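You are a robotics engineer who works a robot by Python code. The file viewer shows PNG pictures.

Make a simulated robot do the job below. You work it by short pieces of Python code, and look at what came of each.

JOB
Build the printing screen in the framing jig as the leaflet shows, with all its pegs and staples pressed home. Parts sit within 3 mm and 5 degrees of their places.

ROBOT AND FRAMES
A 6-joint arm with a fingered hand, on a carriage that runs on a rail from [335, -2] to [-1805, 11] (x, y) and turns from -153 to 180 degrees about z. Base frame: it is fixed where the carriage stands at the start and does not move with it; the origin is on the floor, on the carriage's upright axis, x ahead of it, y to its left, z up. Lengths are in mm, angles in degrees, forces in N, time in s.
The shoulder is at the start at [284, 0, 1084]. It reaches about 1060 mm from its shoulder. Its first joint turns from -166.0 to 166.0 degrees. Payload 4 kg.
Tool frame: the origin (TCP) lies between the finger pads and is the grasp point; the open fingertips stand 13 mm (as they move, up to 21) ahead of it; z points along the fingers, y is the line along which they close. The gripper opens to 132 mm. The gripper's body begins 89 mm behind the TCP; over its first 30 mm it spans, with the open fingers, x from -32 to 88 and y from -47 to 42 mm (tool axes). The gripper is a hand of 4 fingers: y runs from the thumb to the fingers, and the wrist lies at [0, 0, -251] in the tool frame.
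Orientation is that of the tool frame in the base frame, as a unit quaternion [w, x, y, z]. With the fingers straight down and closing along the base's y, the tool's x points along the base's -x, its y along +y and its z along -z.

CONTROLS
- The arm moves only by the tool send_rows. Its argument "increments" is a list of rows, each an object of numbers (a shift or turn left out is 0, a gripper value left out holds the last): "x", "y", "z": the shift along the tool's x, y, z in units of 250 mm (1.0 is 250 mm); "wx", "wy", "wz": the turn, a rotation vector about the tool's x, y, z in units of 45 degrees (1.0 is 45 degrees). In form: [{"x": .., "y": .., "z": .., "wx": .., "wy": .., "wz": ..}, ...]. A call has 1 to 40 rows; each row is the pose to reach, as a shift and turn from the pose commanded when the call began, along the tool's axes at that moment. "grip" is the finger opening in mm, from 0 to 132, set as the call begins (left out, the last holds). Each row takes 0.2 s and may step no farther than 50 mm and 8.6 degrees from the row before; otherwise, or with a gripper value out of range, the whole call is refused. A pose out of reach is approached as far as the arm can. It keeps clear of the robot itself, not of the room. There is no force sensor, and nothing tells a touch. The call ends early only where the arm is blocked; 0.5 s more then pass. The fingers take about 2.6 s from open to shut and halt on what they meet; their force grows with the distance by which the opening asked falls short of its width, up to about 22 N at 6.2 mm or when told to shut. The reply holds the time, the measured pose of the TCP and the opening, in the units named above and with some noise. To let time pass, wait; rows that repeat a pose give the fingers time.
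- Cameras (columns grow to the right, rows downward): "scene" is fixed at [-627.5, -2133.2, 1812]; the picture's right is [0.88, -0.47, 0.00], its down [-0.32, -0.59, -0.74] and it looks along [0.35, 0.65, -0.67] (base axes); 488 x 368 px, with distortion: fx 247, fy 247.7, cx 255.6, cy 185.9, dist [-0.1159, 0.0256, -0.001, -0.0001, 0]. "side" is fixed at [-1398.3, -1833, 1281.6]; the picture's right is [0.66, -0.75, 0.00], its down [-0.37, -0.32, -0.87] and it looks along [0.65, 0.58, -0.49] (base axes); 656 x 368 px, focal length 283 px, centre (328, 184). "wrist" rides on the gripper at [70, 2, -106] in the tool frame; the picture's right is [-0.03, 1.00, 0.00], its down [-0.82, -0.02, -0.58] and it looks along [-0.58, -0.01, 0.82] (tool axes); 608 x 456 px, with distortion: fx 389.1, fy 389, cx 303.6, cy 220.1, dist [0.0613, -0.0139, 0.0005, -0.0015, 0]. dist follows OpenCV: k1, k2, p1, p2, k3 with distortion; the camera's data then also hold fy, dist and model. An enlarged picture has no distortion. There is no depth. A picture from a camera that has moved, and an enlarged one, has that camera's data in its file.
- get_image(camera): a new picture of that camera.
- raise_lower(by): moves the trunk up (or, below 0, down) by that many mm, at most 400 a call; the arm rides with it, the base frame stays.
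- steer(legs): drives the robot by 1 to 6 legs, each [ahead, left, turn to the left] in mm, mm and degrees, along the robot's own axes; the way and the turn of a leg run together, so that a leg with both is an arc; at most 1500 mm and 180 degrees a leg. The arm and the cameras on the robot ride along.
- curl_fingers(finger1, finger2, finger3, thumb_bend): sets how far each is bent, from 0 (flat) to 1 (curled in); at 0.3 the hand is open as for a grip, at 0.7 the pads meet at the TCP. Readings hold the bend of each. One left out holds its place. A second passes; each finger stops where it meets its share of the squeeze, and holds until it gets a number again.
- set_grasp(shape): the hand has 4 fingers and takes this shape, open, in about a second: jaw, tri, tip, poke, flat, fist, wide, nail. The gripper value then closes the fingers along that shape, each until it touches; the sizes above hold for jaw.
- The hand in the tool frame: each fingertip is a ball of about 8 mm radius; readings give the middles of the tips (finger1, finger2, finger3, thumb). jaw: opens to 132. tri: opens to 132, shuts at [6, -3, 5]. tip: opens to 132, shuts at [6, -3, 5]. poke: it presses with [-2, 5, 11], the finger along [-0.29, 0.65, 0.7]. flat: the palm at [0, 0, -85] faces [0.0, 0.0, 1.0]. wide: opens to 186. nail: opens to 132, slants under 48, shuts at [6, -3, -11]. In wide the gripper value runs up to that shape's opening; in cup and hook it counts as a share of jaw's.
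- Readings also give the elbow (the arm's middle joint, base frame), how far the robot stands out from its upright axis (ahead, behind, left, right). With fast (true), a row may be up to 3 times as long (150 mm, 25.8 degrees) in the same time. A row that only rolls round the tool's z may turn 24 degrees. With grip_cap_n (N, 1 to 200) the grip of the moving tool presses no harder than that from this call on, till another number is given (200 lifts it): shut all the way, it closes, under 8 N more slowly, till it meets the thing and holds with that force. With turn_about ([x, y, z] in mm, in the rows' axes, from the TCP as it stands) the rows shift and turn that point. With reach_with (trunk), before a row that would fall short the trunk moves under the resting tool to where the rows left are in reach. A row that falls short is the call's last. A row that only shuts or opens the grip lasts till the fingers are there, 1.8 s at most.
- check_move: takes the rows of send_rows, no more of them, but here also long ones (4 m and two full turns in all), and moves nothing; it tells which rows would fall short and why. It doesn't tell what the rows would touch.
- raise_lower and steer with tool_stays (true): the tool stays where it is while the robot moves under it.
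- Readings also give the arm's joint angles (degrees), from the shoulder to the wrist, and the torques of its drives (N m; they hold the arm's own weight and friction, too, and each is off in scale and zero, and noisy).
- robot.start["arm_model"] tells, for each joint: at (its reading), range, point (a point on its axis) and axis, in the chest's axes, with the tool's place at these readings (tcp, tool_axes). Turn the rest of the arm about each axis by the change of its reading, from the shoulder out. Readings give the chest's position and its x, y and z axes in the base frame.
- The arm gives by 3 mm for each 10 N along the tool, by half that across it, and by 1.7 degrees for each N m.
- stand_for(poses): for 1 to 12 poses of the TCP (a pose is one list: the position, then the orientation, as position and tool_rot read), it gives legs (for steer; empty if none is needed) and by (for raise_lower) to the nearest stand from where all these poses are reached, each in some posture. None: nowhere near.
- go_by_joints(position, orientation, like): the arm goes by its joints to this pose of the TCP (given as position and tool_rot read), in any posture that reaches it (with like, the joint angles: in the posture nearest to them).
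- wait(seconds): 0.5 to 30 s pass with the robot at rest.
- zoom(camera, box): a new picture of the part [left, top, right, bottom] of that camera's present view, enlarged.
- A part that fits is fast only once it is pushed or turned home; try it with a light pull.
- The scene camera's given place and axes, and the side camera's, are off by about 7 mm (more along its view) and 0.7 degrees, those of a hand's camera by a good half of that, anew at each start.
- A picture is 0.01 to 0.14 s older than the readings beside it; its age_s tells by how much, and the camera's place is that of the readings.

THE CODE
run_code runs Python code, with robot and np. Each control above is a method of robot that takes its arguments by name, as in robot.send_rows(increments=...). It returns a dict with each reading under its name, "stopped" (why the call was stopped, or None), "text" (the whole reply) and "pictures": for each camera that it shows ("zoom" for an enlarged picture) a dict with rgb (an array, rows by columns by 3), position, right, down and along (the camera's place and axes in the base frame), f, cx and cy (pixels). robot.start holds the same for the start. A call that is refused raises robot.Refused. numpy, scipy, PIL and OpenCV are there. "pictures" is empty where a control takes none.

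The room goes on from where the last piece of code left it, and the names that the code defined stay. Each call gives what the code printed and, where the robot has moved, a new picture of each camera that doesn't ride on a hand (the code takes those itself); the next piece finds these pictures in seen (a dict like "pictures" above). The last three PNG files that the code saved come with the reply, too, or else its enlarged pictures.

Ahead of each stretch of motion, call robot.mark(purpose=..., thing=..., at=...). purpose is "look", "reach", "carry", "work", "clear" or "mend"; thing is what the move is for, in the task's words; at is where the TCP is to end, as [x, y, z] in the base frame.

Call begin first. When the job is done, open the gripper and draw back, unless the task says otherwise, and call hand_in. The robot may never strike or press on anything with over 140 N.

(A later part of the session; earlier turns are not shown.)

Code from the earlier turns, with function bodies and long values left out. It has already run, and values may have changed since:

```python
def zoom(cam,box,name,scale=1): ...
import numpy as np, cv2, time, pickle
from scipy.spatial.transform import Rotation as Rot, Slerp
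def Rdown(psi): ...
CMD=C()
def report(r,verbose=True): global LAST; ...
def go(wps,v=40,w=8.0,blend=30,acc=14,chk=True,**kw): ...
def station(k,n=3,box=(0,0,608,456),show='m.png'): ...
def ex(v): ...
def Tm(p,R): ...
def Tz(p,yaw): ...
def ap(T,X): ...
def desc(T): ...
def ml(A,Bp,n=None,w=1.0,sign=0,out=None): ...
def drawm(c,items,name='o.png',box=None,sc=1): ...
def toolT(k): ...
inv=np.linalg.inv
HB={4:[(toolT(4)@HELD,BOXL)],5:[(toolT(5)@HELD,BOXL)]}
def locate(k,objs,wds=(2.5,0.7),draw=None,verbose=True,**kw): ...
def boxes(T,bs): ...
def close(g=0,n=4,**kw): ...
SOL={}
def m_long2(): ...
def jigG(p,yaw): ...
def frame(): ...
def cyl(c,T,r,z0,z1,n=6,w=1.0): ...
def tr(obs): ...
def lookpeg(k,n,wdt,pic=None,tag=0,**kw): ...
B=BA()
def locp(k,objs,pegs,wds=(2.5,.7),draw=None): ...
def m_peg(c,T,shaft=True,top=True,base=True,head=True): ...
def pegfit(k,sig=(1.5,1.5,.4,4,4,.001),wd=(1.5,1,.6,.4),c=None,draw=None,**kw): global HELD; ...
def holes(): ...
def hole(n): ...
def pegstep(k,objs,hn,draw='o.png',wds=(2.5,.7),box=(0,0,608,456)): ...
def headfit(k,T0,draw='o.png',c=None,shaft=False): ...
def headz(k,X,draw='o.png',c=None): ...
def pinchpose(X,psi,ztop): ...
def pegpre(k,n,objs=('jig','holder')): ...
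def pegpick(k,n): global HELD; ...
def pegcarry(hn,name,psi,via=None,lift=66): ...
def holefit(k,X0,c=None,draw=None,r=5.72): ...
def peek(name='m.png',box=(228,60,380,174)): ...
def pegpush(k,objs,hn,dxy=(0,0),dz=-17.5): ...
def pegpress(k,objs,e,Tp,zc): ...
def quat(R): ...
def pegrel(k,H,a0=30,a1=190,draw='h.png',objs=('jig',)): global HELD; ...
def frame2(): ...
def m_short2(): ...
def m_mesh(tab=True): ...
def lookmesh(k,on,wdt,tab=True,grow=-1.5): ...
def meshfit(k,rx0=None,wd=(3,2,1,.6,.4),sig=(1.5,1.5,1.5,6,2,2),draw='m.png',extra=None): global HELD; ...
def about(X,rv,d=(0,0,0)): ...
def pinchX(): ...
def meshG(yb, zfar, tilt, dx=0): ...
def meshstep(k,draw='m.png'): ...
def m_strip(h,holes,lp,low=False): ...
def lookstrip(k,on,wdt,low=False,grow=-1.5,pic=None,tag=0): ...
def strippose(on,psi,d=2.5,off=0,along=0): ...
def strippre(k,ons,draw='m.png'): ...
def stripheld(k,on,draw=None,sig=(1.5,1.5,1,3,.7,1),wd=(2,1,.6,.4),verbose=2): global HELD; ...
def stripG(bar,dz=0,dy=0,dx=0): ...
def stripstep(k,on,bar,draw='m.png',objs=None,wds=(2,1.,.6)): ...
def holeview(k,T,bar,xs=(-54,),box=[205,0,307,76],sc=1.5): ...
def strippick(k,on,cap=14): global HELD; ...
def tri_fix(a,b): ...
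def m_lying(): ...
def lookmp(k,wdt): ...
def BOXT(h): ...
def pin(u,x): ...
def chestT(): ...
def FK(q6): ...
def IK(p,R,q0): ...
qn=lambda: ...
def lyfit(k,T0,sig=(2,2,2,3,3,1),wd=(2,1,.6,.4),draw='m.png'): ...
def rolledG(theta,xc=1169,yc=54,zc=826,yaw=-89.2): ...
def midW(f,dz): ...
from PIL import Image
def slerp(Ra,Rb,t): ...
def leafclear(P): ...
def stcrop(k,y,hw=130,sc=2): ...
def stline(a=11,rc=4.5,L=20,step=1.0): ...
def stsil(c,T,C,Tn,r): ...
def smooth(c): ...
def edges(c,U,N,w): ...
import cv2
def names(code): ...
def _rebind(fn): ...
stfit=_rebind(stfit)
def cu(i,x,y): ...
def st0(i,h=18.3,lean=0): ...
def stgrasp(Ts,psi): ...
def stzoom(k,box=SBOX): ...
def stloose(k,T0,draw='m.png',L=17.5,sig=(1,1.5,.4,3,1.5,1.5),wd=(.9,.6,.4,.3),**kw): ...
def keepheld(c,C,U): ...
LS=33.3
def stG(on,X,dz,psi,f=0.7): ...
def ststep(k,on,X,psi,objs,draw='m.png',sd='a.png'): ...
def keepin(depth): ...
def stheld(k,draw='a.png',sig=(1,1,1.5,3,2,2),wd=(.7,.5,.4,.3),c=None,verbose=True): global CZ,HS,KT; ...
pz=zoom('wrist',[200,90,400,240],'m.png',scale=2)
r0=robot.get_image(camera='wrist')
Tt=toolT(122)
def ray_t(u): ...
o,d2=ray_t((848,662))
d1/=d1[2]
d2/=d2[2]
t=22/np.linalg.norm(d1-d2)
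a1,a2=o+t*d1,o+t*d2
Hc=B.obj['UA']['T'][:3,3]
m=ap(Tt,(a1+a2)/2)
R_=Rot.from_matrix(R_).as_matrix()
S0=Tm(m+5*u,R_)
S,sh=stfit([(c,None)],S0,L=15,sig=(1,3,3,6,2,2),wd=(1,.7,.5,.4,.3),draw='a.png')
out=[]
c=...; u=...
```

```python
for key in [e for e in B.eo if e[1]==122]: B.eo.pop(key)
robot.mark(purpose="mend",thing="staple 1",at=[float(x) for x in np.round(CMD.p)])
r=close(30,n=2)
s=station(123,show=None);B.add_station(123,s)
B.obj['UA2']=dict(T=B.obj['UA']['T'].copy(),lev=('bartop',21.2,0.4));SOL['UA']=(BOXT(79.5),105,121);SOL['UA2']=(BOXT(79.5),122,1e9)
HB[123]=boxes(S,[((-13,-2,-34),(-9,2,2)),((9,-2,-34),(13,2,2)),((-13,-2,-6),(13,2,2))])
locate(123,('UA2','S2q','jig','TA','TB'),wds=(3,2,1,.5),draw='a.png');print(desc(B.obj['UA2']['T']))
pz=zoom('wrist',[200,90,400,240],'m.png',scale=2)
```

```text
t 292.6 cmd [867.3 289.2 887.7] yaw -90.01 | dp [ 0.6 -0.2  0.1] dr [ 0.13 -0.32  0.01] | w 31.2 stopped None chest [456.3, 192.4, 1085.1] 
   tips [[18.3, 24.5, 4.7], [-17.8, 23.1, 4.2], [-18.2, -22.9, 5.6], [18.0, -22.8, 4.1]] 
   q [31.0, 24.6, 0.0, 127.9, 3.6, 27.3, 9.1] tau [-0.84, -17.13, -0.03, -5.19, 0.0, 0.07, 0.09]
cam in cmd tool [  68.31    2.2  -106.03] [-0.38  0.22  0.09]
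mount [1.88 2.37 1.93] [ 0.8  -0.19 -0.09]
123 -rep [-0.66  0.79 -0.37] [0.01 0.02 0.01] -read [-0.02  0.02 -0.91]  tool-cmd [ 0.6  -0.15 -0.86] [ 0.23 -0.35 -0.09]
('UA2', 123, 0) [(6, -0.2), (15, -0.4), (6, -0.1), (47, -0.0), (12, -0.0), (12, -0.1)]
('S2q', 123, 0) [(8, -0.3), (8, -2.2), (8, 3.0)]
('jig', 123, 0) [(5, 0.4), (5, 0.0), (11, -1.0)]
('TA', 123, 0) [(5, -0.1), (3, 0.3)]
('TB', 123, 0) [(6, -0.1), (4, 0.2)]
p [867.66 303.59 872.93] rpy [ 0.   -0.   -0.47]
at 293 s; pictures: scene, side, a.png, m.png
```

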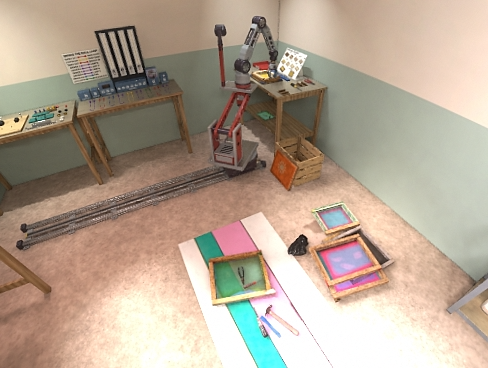

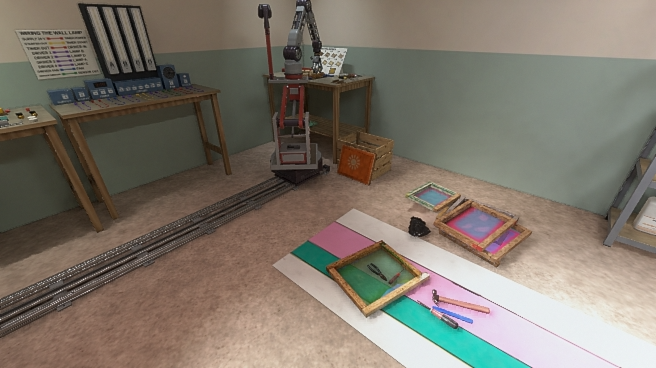

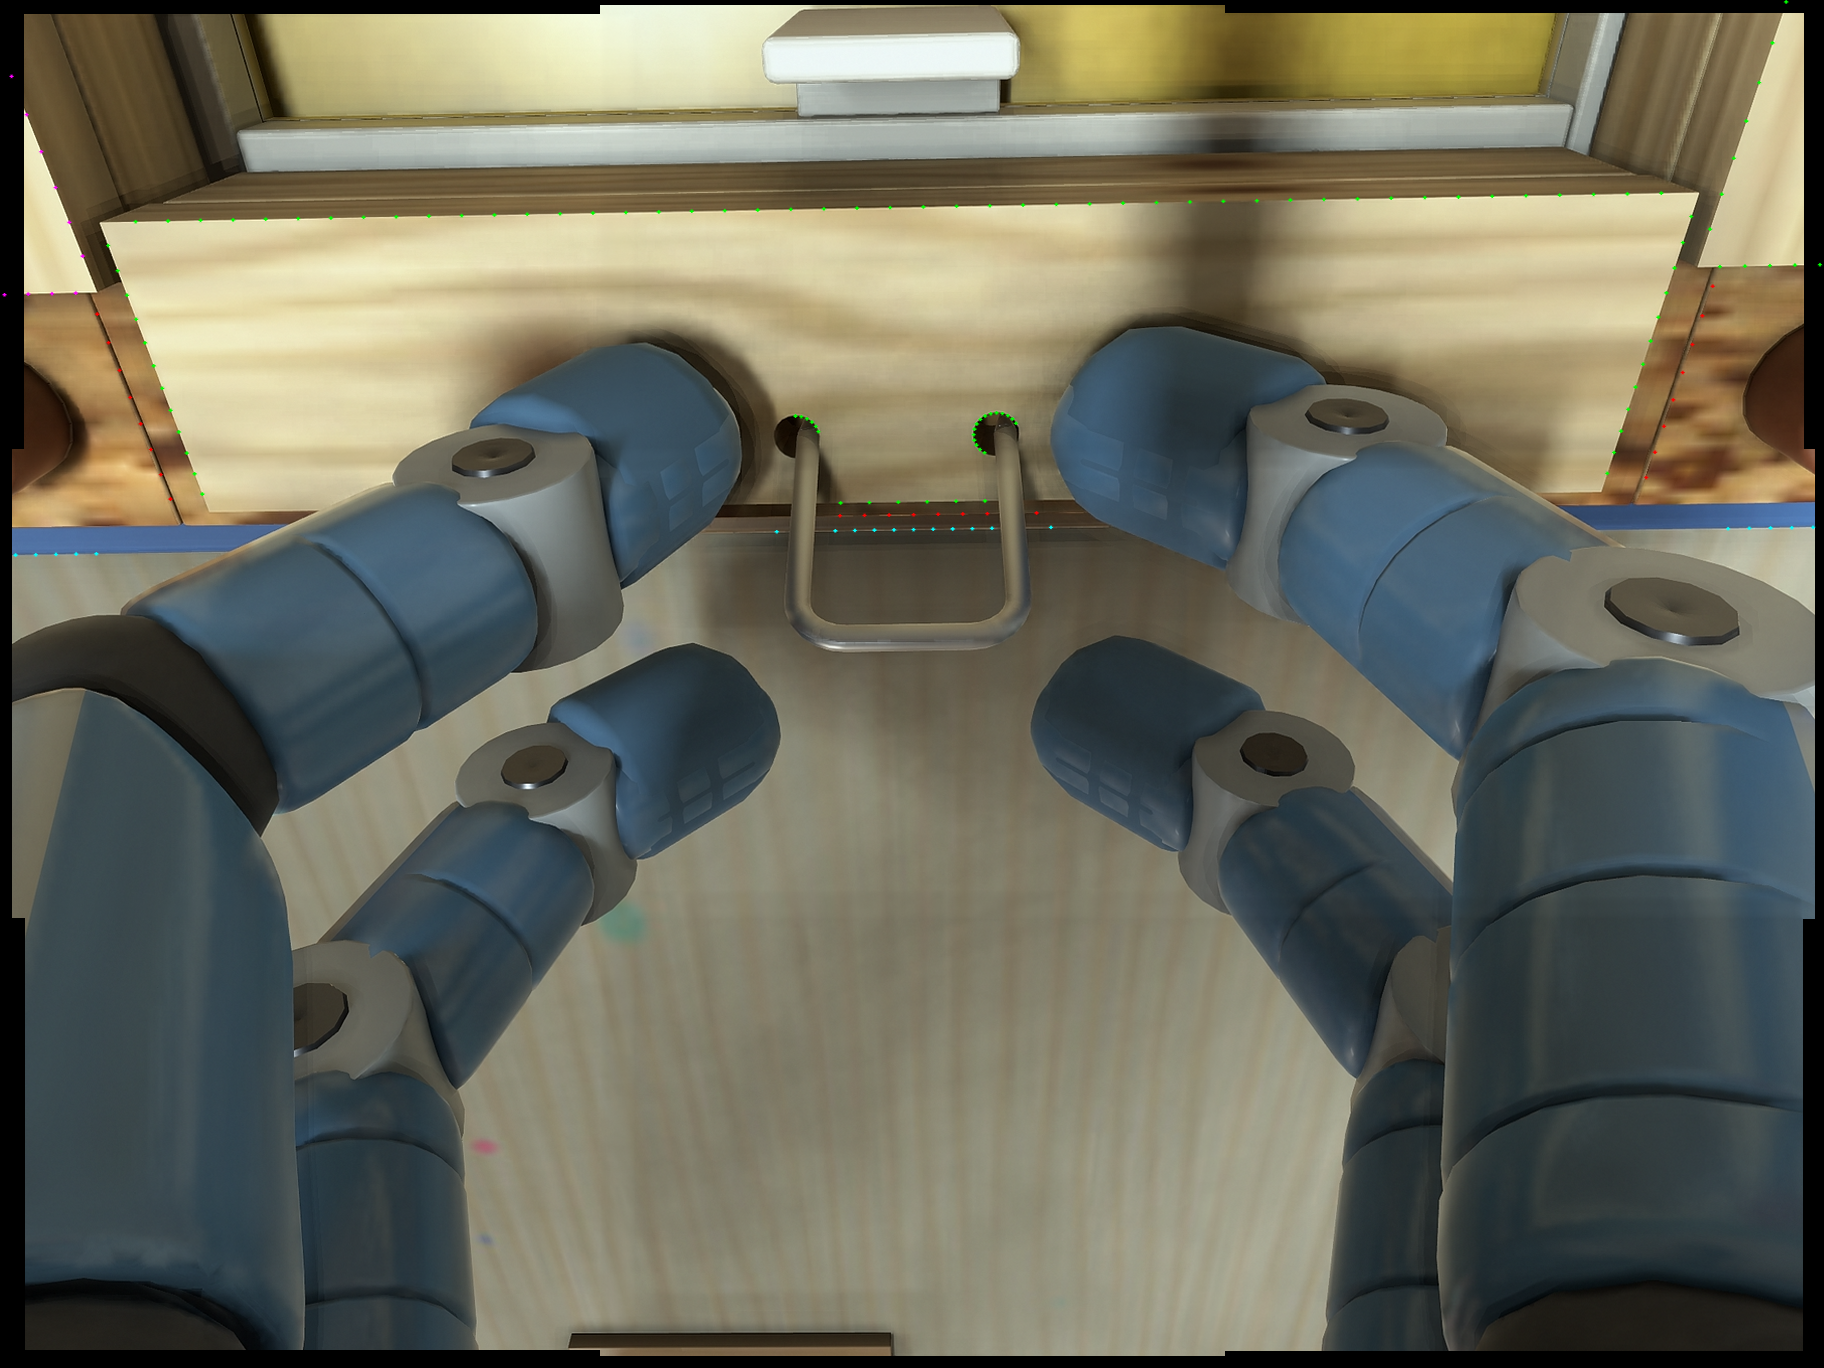

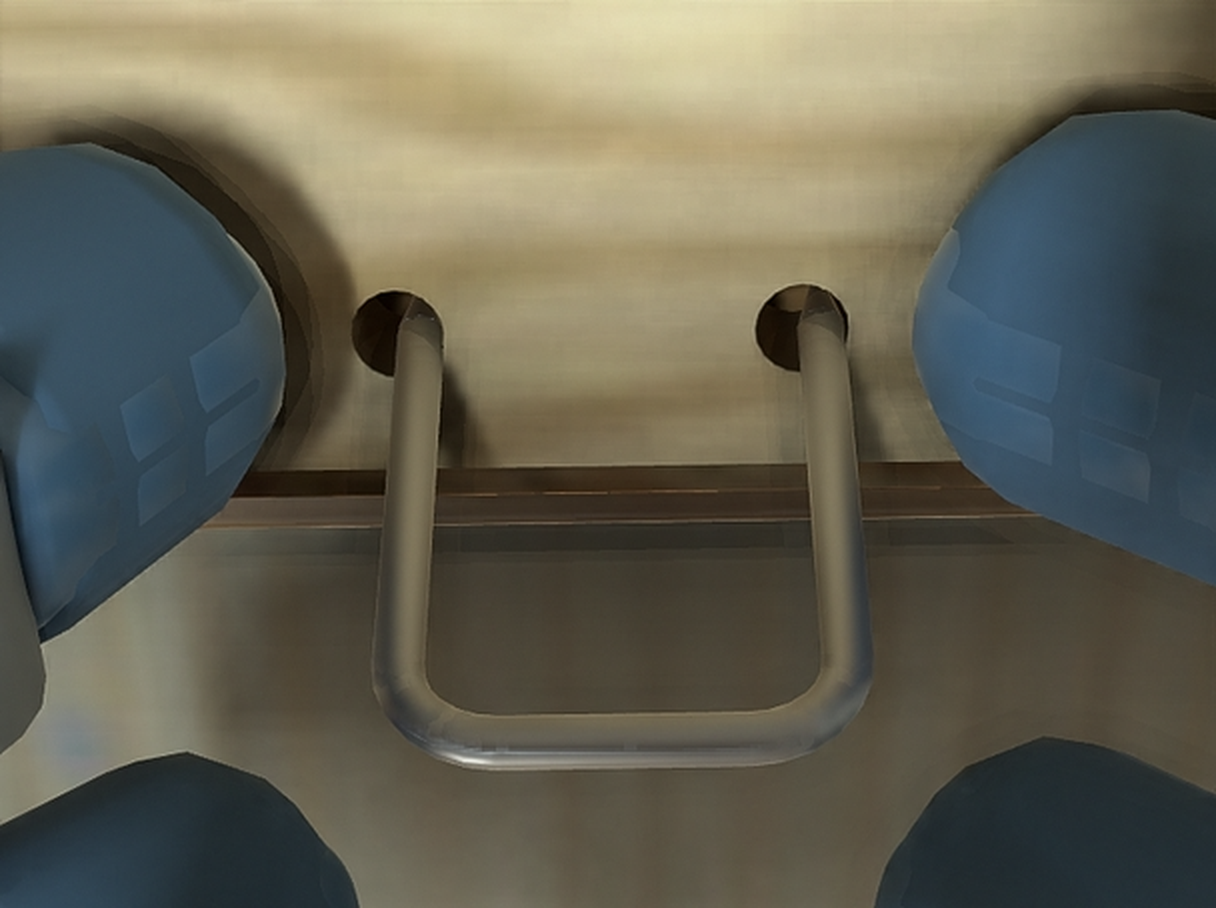

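```python
c=B.C(123,pz);Tt=toolT(123)
S,sh=stfit([(c,None)],S,L=26,sig=(1,3,3,6,2,2),wd=(.7,.5,.4,.3),draw='a.png')
print('tips',ap(S,[0,0,-LS]),'at strip top',S[:3,3]-S[:3,2]*(S[2,3]-873)/S[2,2],'in tool',desc(inv(Tt)@S))
for L_ in (28,29,30,31,33.3): print(L_,(c.proj(ap(S,np.array([[-11,0,-L_],[11,0,-L_]])))[:,:2]*2+.5).round().tolist())
```

```text
p [868.88 293.26 898.66] rpy [19.92  0.36 -0.55] shape [11.    5.    1.27] n 130 med 0.033 sd [0.01 0.1  0.07 0.32 0.05 0.15]
tips [868.79 304.61 867.35] at strip top [868.81 302.56 873.  ] in tool p [  4.6    0.97 -11.64] rpy [-161.8    -0.21   90.46]
28 [[420.0, 343.0], [822.0, 337.0]]
29 [[421.0, 331.0], [821.0, 325.0]]
30 [[422.0, 319.0], [820.0, 312.0]]
31 [[423.0, 307.0], [819.0, 300.0]]
33.3 [[425.0, 279.0], [817.0, 273.0]]
at 293 s; pictures: a.png
```

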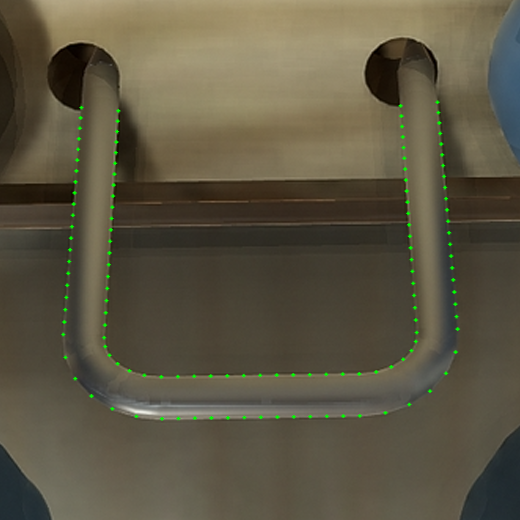

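```python
Rg=Rdown(-90.5)
def tcp_for(ball,R): return np.array(ball,float)-R@np.array([18,0.5,4.8])
pt=tcp_for([868.4,280.5,899.5],Rg)-[0.3,0,-0.3]
robot.mark(purpose="mend",thing="staple 1",at=[float(x) for x in np.round(pt)])
r=go([(pt,Rg)],v=9,w=3,acc=5)
r=close(0,n=1,grip_cap_n=200)
s=station(124,show=None);B.add_station(124,s)
HB[124]=HB[123]
locate(124,('UA2','S2q','jig','TA','TB'),wds=(3,2,1,.5),draw='a.png')
print(ap(toolT(124),np.array(LAST['fingertips'])))
```

```text
t 294.2 cmd [867.4 262.5 904.6] yaw -90.50 | dp [-0.1  1.6  0.5] dr [ 0.08 -0.24 -0.15] | w 31.2 stopped None chest [456.4, 192.3, 1085.1] 
   tips [[18.4, 22.7, 5.3], [-17.8, 23.1, 4.2], [-18.2, -22.9, 5.6], [18.0, -22.8, 4.1]] 
   q [33.5, 21.7, 0.0, 128.6, 0.0, 29.4, 10.3] tau [-0.77, -15.77, 0.09, -5.86, 0.01, 0.18, 0.02]
t 295.9 cmd [867.4 262.5 904.6] yaw -90.50 | dp [-0.1  1.7  0.5] dr [ 0.08 -0.24 -0.15] | w 0.1 stopped None chest [456.3, 192.4, 1085.1] 
   tips [[18.5, 5.2, 5.7], [-18.3, 5.7, 5.8], [-18.3, -6.0, 6.6], [17.8, -5.6, 6.5]] 
   q [33.5, 21.7, 0.0, 128.6, 0.0, 29.4, 10.4] tau [-0.67, -16.38, 0.21, -5.44, -0.01, 0.07, 0.09]
cam in cmd tool [  69.51    1.65 -107.6 ] [-0.36  0.14  0.18]
mount [1.87 2.38 1.93] [ 0.8  -0.19 -0.09]
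124 -rep [-0.84  0.14  0.2 ] [-0.01 -0.01 -0.02] -read [-0.1  -1.51  0.94]  tool-cmd [-0.24  0.19  1.44] [ 0.12 -0.37 -0.19]
('UA2', 124, 0) [(15, -0.1), (16, -0.0), (44, 0.0), (9, 0.1), (7, 0.1)]
('S2q', 124, 0) [(54, -0.3), (8, -1.9), (7, 2.9)]
('jig', 124, 0) [(16, 0.4), (15, 0.2), (36, -0.4)]
('TA', 124, 0) []
('TB', 124, 0) []
[[872.66 281.14 900.41]
 [872.72 244.34 900.24]
 [861.02 244.48 899.36]
 [861.86 280.57 899.54]]
at 296 s; pictures: scene, side, a.png
```

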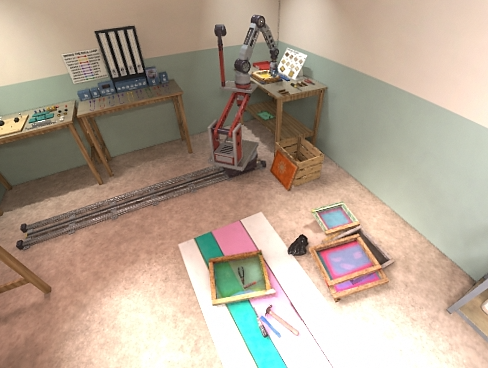

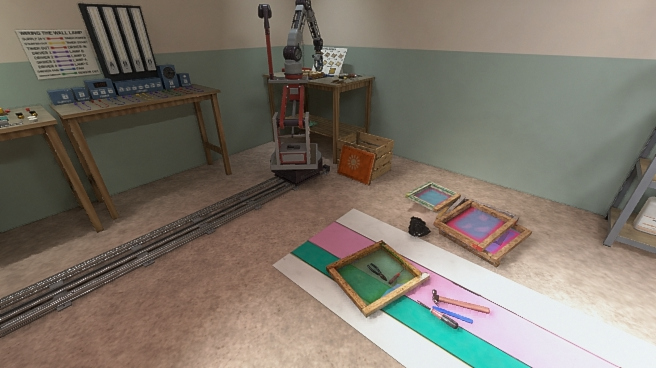

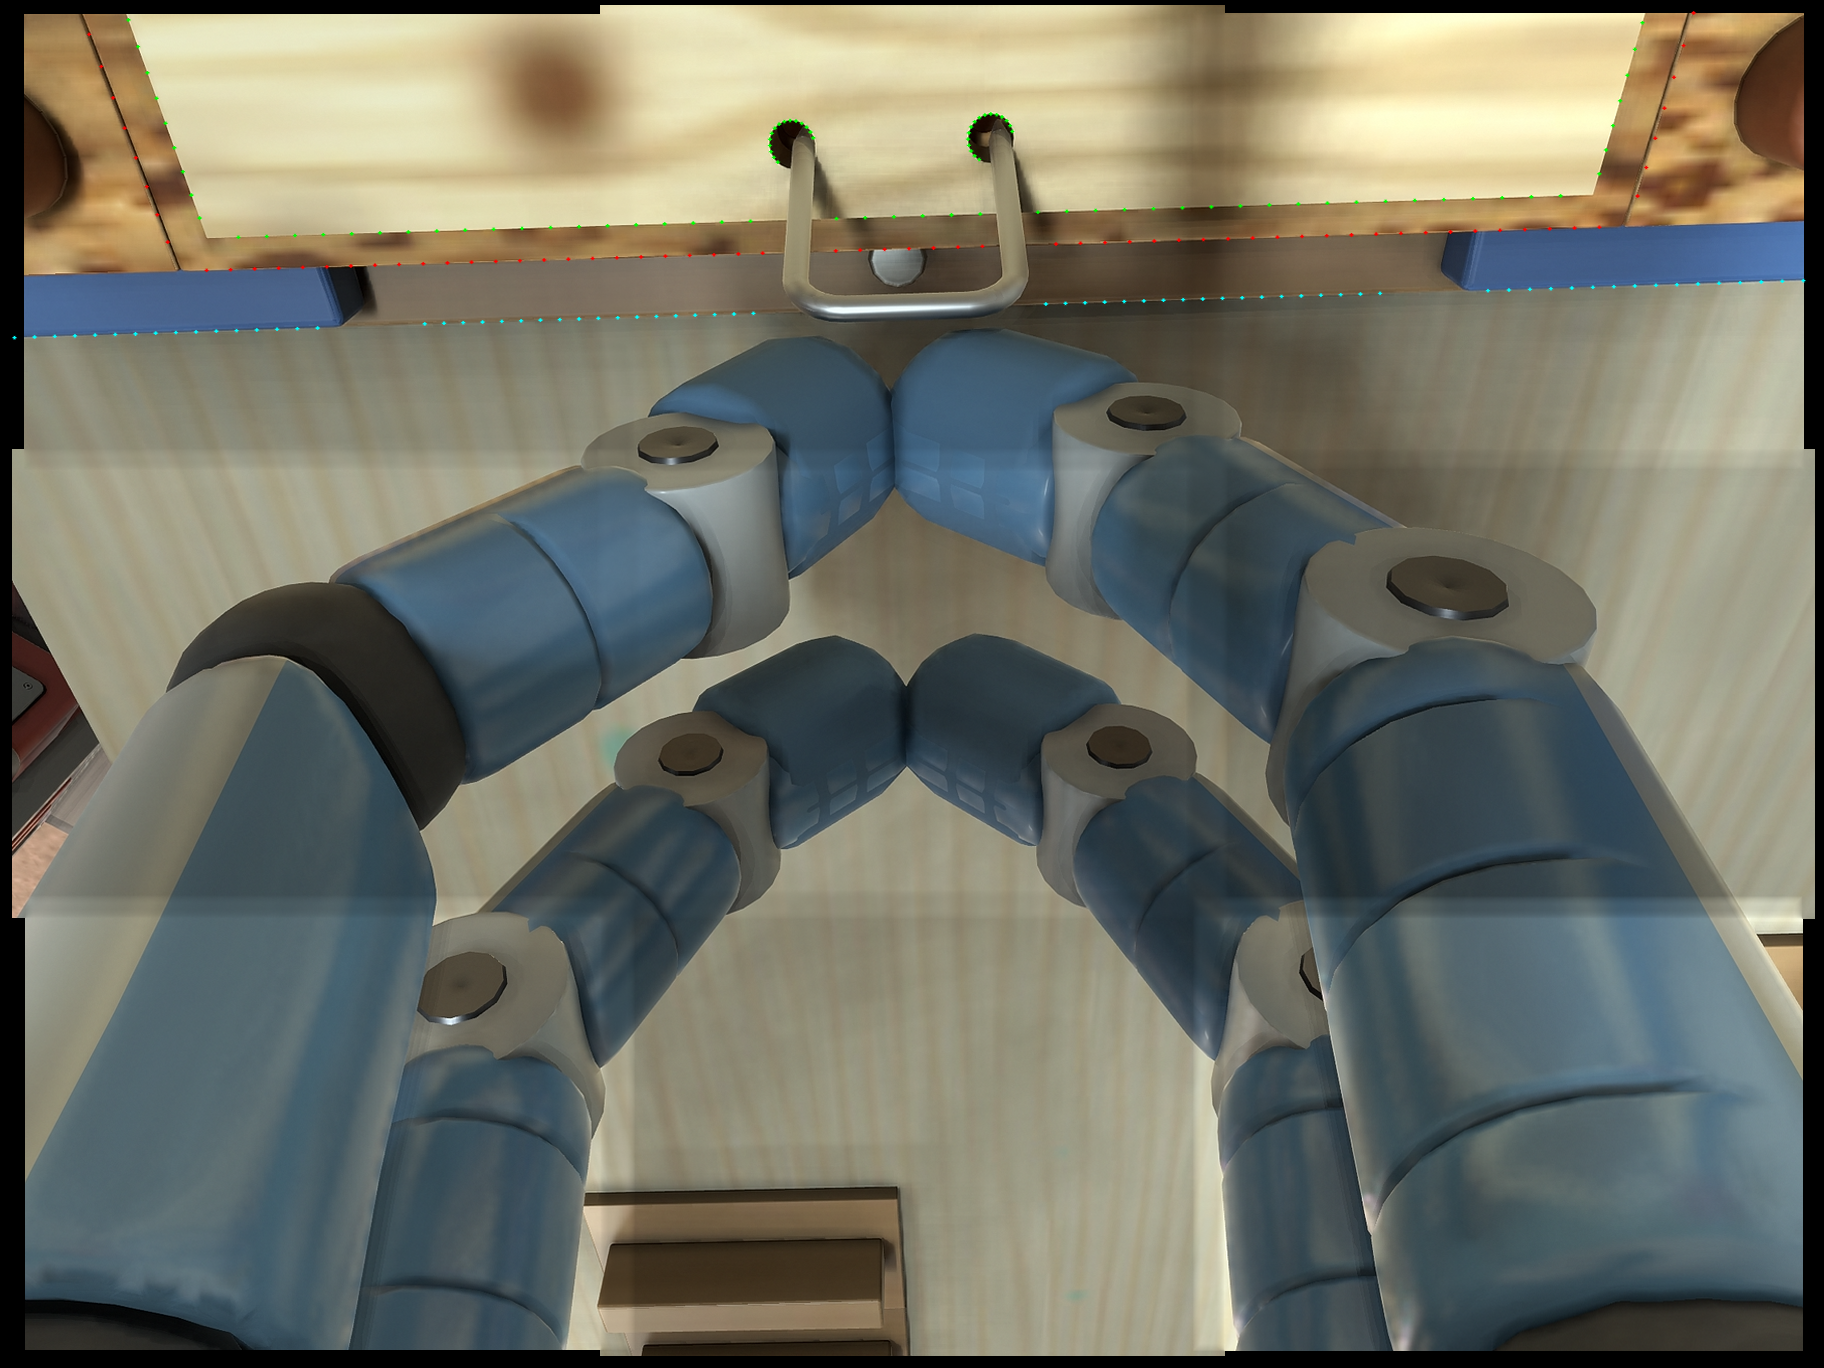

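```python
S,sh=stfit([(c,None),(B.C(124),None)],S,L=26,sig=(1,3,3,6,2,2),wd=(.7,.5,.4,.3));print('tips',ap(S,[0,0,-LS]))
r=go([(CMD.p+[0.4,12.5,0],CMD.R)],v=3,w=3,acc=3)
s=station(125,show=None);B.add_station(125,s)
HB[125]=boxes(Tz([868,301,897],0),[((-13,-4,-34),(-9,4,2)),((9,-4,-34),(13,4,2)),((-13,-4,-6),(13,4,2))])
locate(125,('UA2','S2q','jig','TA','TB'),wds=(3,2,1,.5),draw=None)
print(ap(toolT(125),np.array(LAST['fingertips'])))
pz=zoom('wrist',[220,50,380,170],'m.png',scale=2)
```

```text
p [868.95 293.32 898.74] rpy [19.96  0.37 -0.43] shape [11.    5.    1.27] n 260 med 0.046 sd [0.01 0.04 0.04 0.14 0.04 0.09]
tips [868.84 304.68 867.44]
t 297.3 cmd [867.8 275.  904.6] yaw -90.50 | dp [0.2 1.6 1. ] dr [-0.   -0.32 -0.15] | w 0.1 stopped None chest [456.4, 192.4, 1085.1] 
   tips [[18.0, 4.8, 5.4], [-17.8, 5.4, 5.0], [-18.5, -5.2, 6.2], [17.6, -5.2, 5.3]] 
   q [31.6, 22.0, 0.0, 128.1, -0.1, 29.5, 12.3] tau [-0.86, -15.9, -0.12, -5.56, 0.04, 0.17, 0.06]
cam in cmd tool [  70.71    1.04 -107.6 ] [-0.5  -0.    0.08]
mount [1.86 2.38 1.93] [ 0.8  -0.19 -0.09]
125 -rep [-0.52  0.43 -0.37] [ 0.02  0.01 -0.06] -read [-0.4  -0.14 -0.  ]  tool-cmd [-0.24  1.46  1.  ] [ 0.01 -0.48 -0.14]
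('UA2', 125, 0) [(14, -0.3), (14, -0.3), (38, 0.1), (43, -0.1), (12, -0.0), (12, -0.2)]
('S2q', 125, 0) [(43, -0.2), (8, -2.1), (8, 2.1)]
('jig', 125, 0) [(16, 0.2), (16, -0.0), (19, -0.7)]
('TA', 125, 0) [(3, 0.2), (5, 0.3)]
('TB', 125, 0) [(2, -0.1), (7, 0.0)]
[[872.65 294.41 900.24]
 [872.85 258.61 900.64]
 [862.25 258.02 899.35]
 [862.65 294.12 900.26]]
at 297 s; pictures: scene, side, m.png
```

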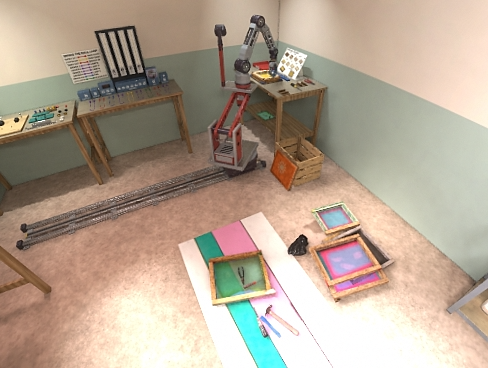

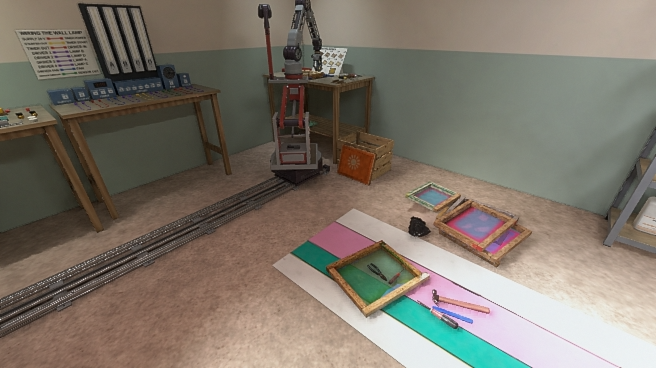

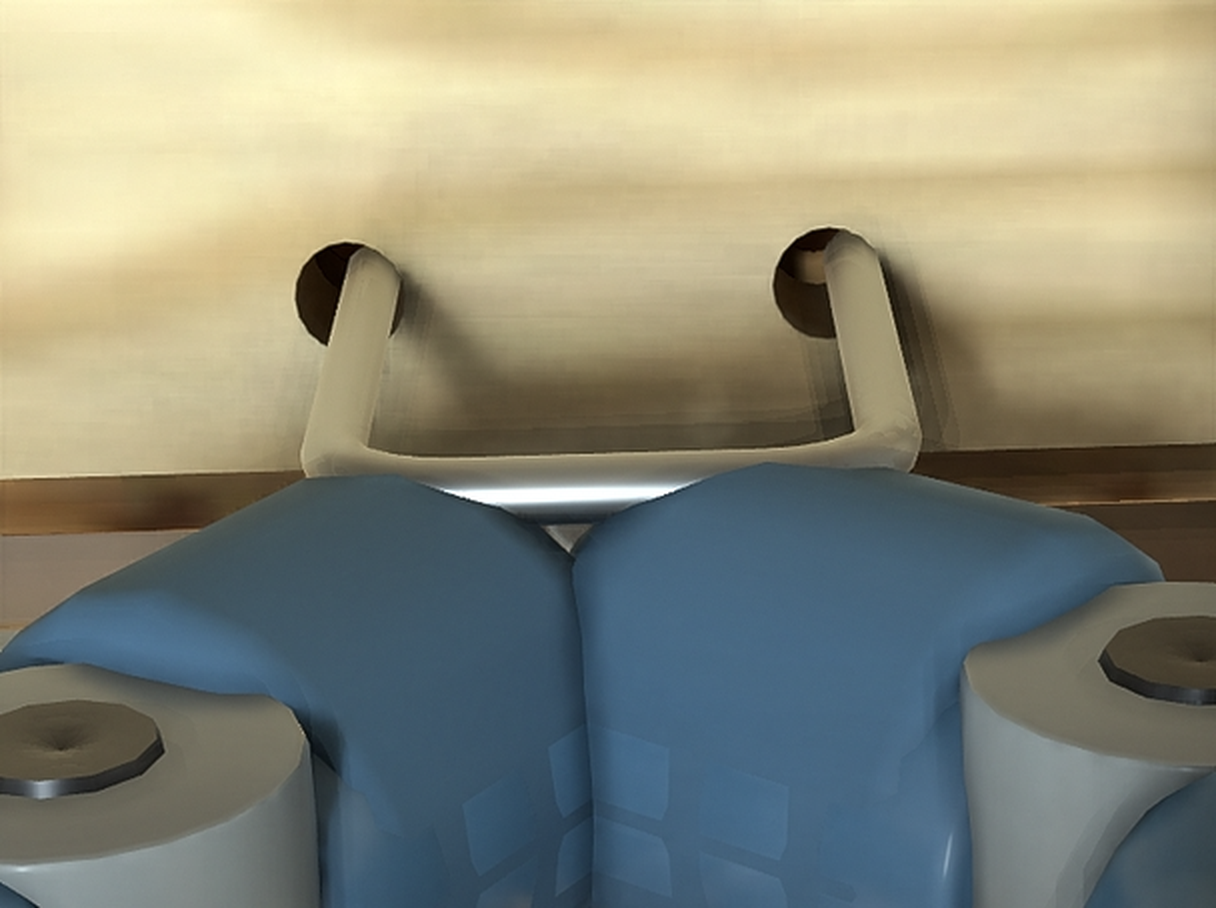

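```python
c2=B.C(125,pz);Tt=toolT(125)
def ray_w(c,u): return c.p,c.rays(np.array([u],float)/2-.25)[0]
o,d1=ray_w(c2,(338,440));o,d2=ray_w(c2,(885,425));d1/=-d1[2];d2/=-d2[2];t=22/np.linalg.norm(d1-d2);print(o+t*d1,o+t*d2)
o,d1=ray_w(c2,(372,272));o,d2=ray_w(c2,(852,257));d1/=-d1[2];d2/=-d2[2];t=22/np.linalg.norm(d1-d2);print(o+t*d1,o+t*d2)
S0=Tm(np.array([868.7,302,899.]),ex(np.radians([5,0,-.5])))
kp=lambda c,C,U: U[:,1]*2<462-0.02*(U[:,0]*2-300)
S,sh=stfit([(c2,None)],S0,L=27,sig=(1,3,3,6,2,2),wd=(1.2,.7,.5,.4,.3),keep=kp,draw='a.png');print('tips',ap(S,[0,0,-LS]))
for L_ in (28,29,30,31,33.3): print(L_,(c2.proj(ap(S,np.array([[-11,0,-L_],[11,0,-L_]])))[:,:2]*2+.5).round().tolist())
```

```text
[857.83 304.01 893.86] [879.83 303.78 893.86]
[857.84 304.86 873.08] [879.84 304.69 873.08]
p [868.82 304.02 900.59] rpy [ 0.77  0.01 -0.46] shape [11.    5.    1.27] n 110 med 0.007 sd [0.02 0.06 0.14 0.15 0.05 0.1 ]
tips [868.82 304.47 867.29]
28 [[373.0, 277.0], [851.0, 263.0]]
29 [[374.0, 271.0], [849.0, 256.0]]
30 [[376.0, 264.0], [848.0, 250.0]]
31 [[377.0, 258.0], [847.0, 244.0]]
33.3 [[380.0, 244.0], [844.0, 230.0]]
at 297 s; pictures: a.png
```

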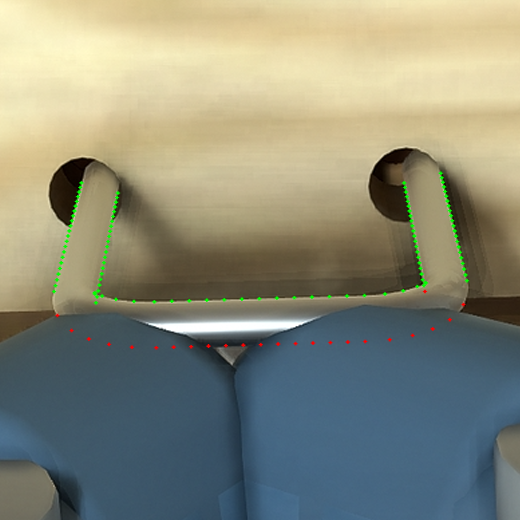

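```python
SA=Tm(np.array([868.95,293.32,898.74]),Rot.from_euler('xyz',[19.96,0.37,-0.43],degrees=True).as_matrix());SB=S.copy()
out=[]
for c_,S_ in ((B.C(124),SA),(c,SA),(c2,SB)):
    for X in (-11,11):
        u=c_.proj(ap(B.obj['UA2']['T'],np.array([[X,0,0.]])))[0,:2];sc=8*1167/c_.f;M=np.array([[sc,0,260-sc*u[0]],[0,sc,280-sc*u[1]]])
        im=cv2.warpAffine((255*(c_.rgb/255.)**0.5).astype(np.uint8),M,(520,520),flags=cv2.INTER_CUBIC)
        for L_ in (28,30,32,33,34,35,36,37):
            q=(M@np.r_[c_.proj(ap(S_,np.array([[X,0,-L_]],float)))[0,:2],1]);cv2.circle(im,(int(q[0]),int(q[1])),2,(0,255,0),-1);cv2.putText(im,str(L_),(440,int(q[1])+4),0,.4,(0,255,0))
        th=np.linspace(0,2*np.pi,25)[:-1]
        for q in c_.proj(ap(B.obj['S2q']['T'],np.c_[X+1.87*np.cos(th),1.87*np.sin(th),0*th]))[:,:2]:
            q=(M@np.r_[q,1]);cv2.circle(im,(int(q[0]),int(q[1])),1,(0,255,255),-1)
        out.append(im)
Image.fromarray(np.vstack([np.hstack(out[0::2]),np.hstack(out[1::2])])).save('m.png')
```

```text
at 297 s; pictures: m.png
```

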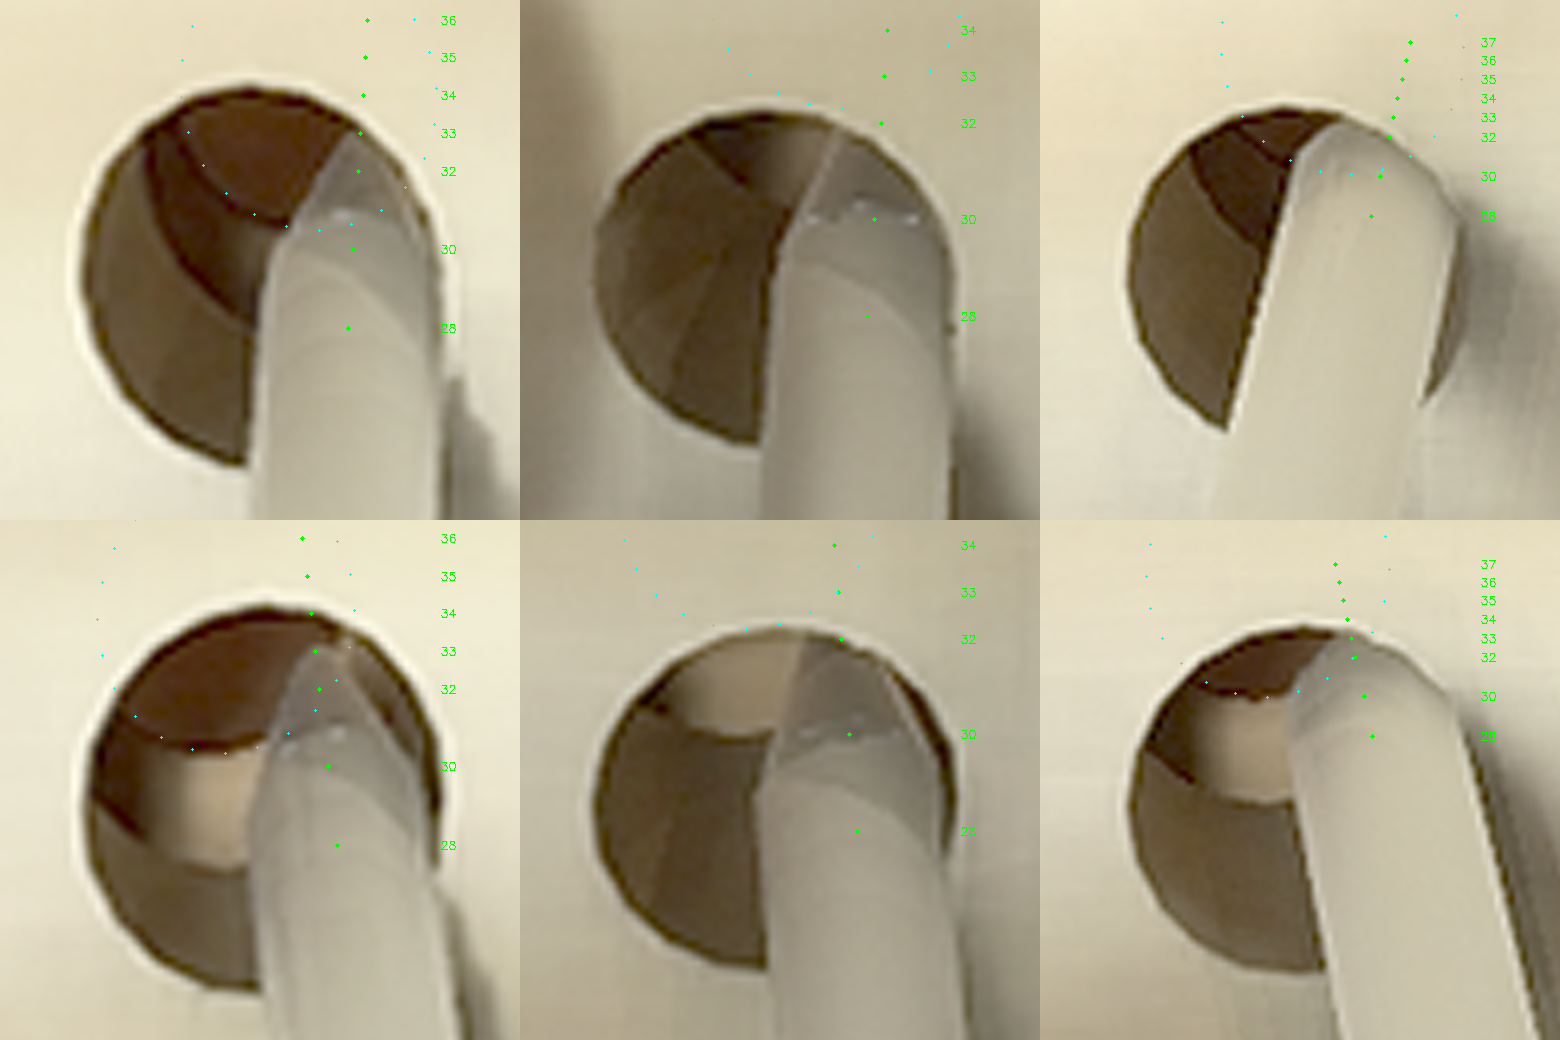

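```python
r=go([(CMD.p+[0,1.8,0],CMD.R)],v=1.0,w=3,acc=3)
s=station(126,show=None);B.add_station(126,s);HB[126]=HB[125]
locate(126,('UA2','S2q','jig','TA','TB'),wds=(3,2,1,.5),draw=None)
print(ap(toolT(126),np.array(LAST['fingertips']))[[0,3]])
pz=zoom('wrist',[220,50,380,170],'m.png',scale=2);c2=B.C(126,pz)
S0=Tm(np.array([868.8,306,900.5]),ex(np.radians([-3,0,-.5])))
S,sh=stfit([(c2,None)],S0,L=27,sig=(1,3,3,6,2,2),wd=(1.2,.7,.5,.4,.3),keep=kp,draw='a.png');print('tips',ap(S,[0,0,-LS]))
```

```text
t 297.9 cmd [867.8 276.8 904.6] yaw -90.50 | dp [-1.3  1.8  1.5] dr [-0.   -0.32 -0.15] | w 0.1 stopped None chest [456.3, 192.4, 1085.1] 
   tips [[18.0, 4.8, 5.4], [-17.8, 5.4, 5.0], [-18.5, -5.2, 6.2], [17.6, -5.2, 5.3]] 
   q [31.4, 22.0, 0.0, 128.2, -0.1, 29.5, 12.5] tau [-1.07, -16.14, -0.14, -5.82, -0.1, 0.16, 0.12]
cam in cmd tool [  71.01    0.94 -107.5 ] [-0.42  0.04  0.05]
mount [1.86 2.39 1.94] [ 0.8  -0.19 -0.09]
126 -rep [-1.03 -0.15 -0.27] [-0.01 -0.02 -0.12] -read [ 0.37 -0.57 -0.51]  tool-cmd [-0.97  1.22  0.99] [ 0.03 -0.44 -0.17]
('UA2', 126, 0) [(14, -0.3), (14, -0.2), (35, 0.1), (47, -0.1), (12, 0.0), (12, -0.2)]
('S2q', 126, 0) [(39, -0.2), (8, -2.0), (8, 1.5)]
('jig', 126, 0) [(16, 0.3), (16, -0.1), (16, -0.6)]
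('TA', 126, 0) [(4, 0.1), (5, 0.2)]
('TB', 126, 0) [(2, -0.0), (7, 0.0)]
[[871.92 295.97 900.23]
 [861.92 295.69 900.26]]
p [868.89 305.52 900.64] rpy [-1.8  -0.01 -0.49] shape [11.    5.    1.27] n 108 med 0.011 sd [0.02 0.04 0.15 0.14 0.05 0.1 ]
tips [868.88 304.48 867.36]
at 298 s; pictures: scene, side, m.png, a.png
```

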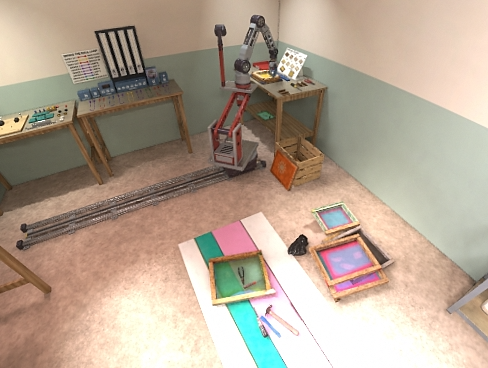

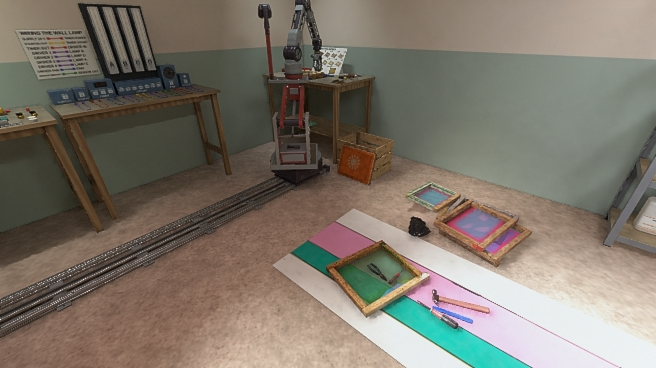

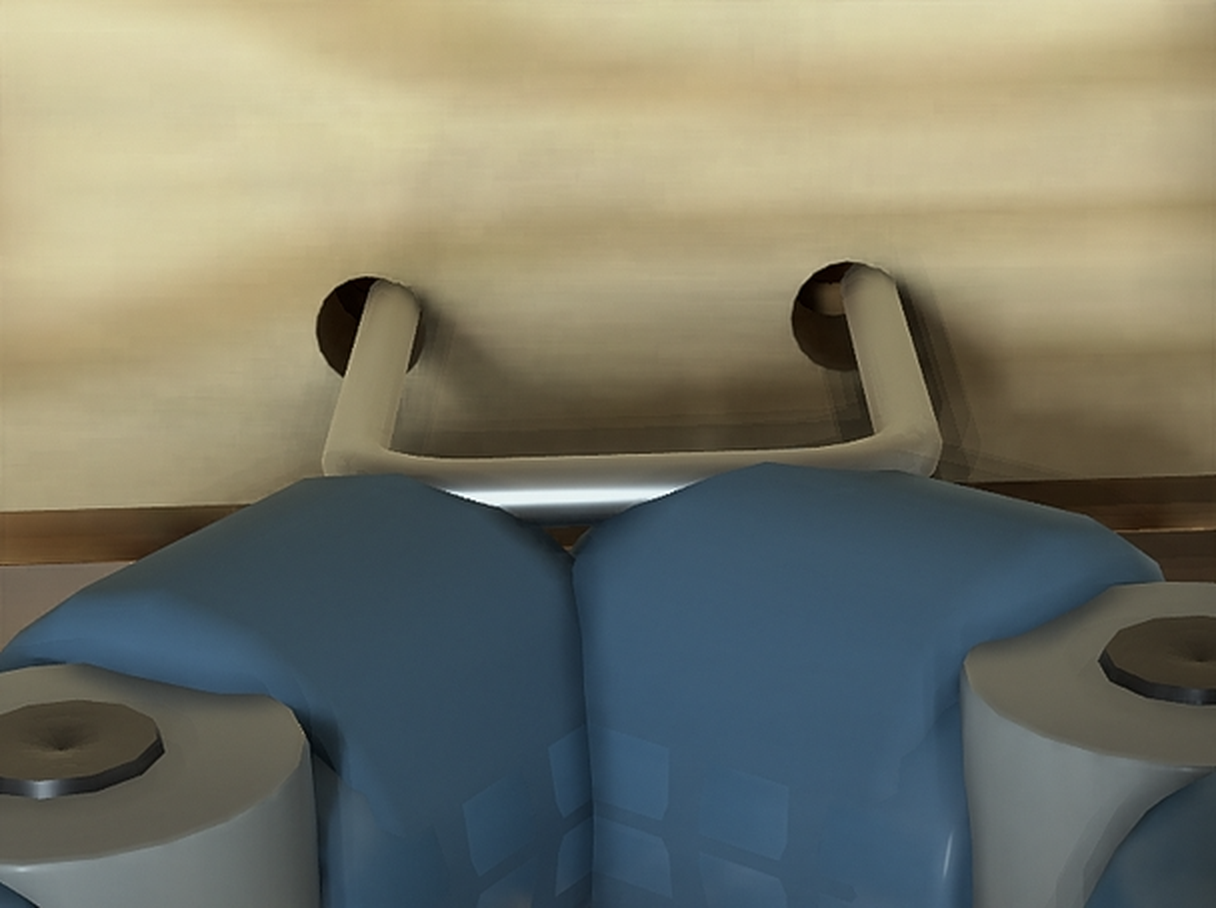

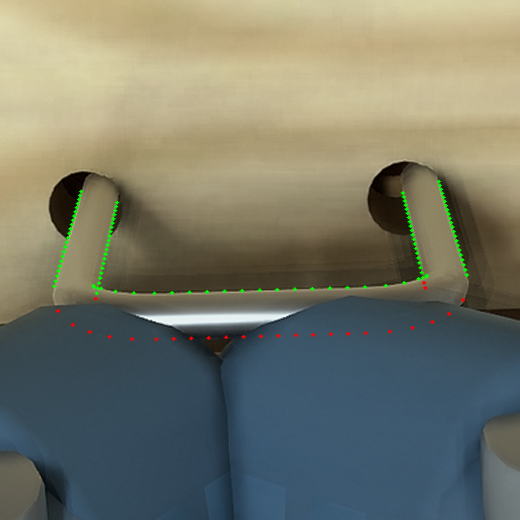

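```python
robot.mark(purpose="reach",thing="staple 1",at=[869,286,918])
p1=CMD.p.copy()
r=go([(p1+[0.5,-0.8,13],CMD.R),(p1+[1.3,9.0,13.5],CMD.R)],v=6,w=3,acc=4,blend=2)
s=station(127,show=None);B.add_station(127,s);HB[127]=boxes(S,[((-13,-2,-34),(-9,2,2)),((9,-2,-34),(13,2,2)),((-13,-2,-6),(13,2,2))])
locate(127,('UA2','S2q','jig','TA','TB'),wds=(3,2,1,.5),draw=None)
print(ap(toolT(127),np.array(LAST['fingertips']))[[0,3]])
pz=zoom('wrist',[220,50,380,170],'m.png',scale=2);c2=B.C(127,pz)
drawm(c2,[(S,[ml((-11,0,-5),(-11,0,-33),n=15),ml((11,0,-5),(11,0,-33),n=15),ml((-6,0,0),(6,0,0),n=7)])],'m.png',sc=2)
```

```text
t 299.4 cmd [869.1 285.8 918.1] yaw -90.50 | dp [-0.8  1.6 -0.2] dr [-0.08 -0.4  -0.15] | w 0.1 stopped None chest [456.3, 192.4, 1085.1] 
   tips [[18.0, 4.8, 5.4], [-17.8, 5.4, 5.0], [-18.5, -5.2, 6.2], [17.6, -5.2, 5.3]] 
   q [30.4, 20.8, 0.0, 127.1, -0.1, 31.7, 13.5] tau [-0.59, -15.85, 0.11, -5.84, 0.05, 0.21, 0.03]
cam in cmd tool [  69.12    2.25 -106.4 ] [-0.41 -0.03  0.14]
mount [1.86 2.39 1.94] [ 0.8  -0.19 -0.09]
127 -rep [-1.02  1.04  0.2 ] [ 0.02 -0.01 -0.01] -read [ 1.15 -1.16  0.6 ]  tool-cmd [0.31 0.44 0.4 ] [-0.01 -0.41 -0.15]
('UA2', 127, 0) [(5, -0.3), (5, 0.1), (28, 0.1), (47, -0.0), (12, -0.0), (12, -0.1)]
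('S2q', 127, 0) [(31, -0.2), (3, 0.3), (8, -1.8), (8, 1.8)]
('jig', 127, 0) [(16, 0.3), (16, -0.1), (9, -0.6)]
('TA', 127, 0) [(6, 0.2), (9, 0.1)]
('TB', 127, 0) [(4, -0.0), (12, 0.1)]
[[874.49 304.19 913.13]
 [864.49 303.9  913.16]]
at 299 s; pictures: scene, side, m.png
```

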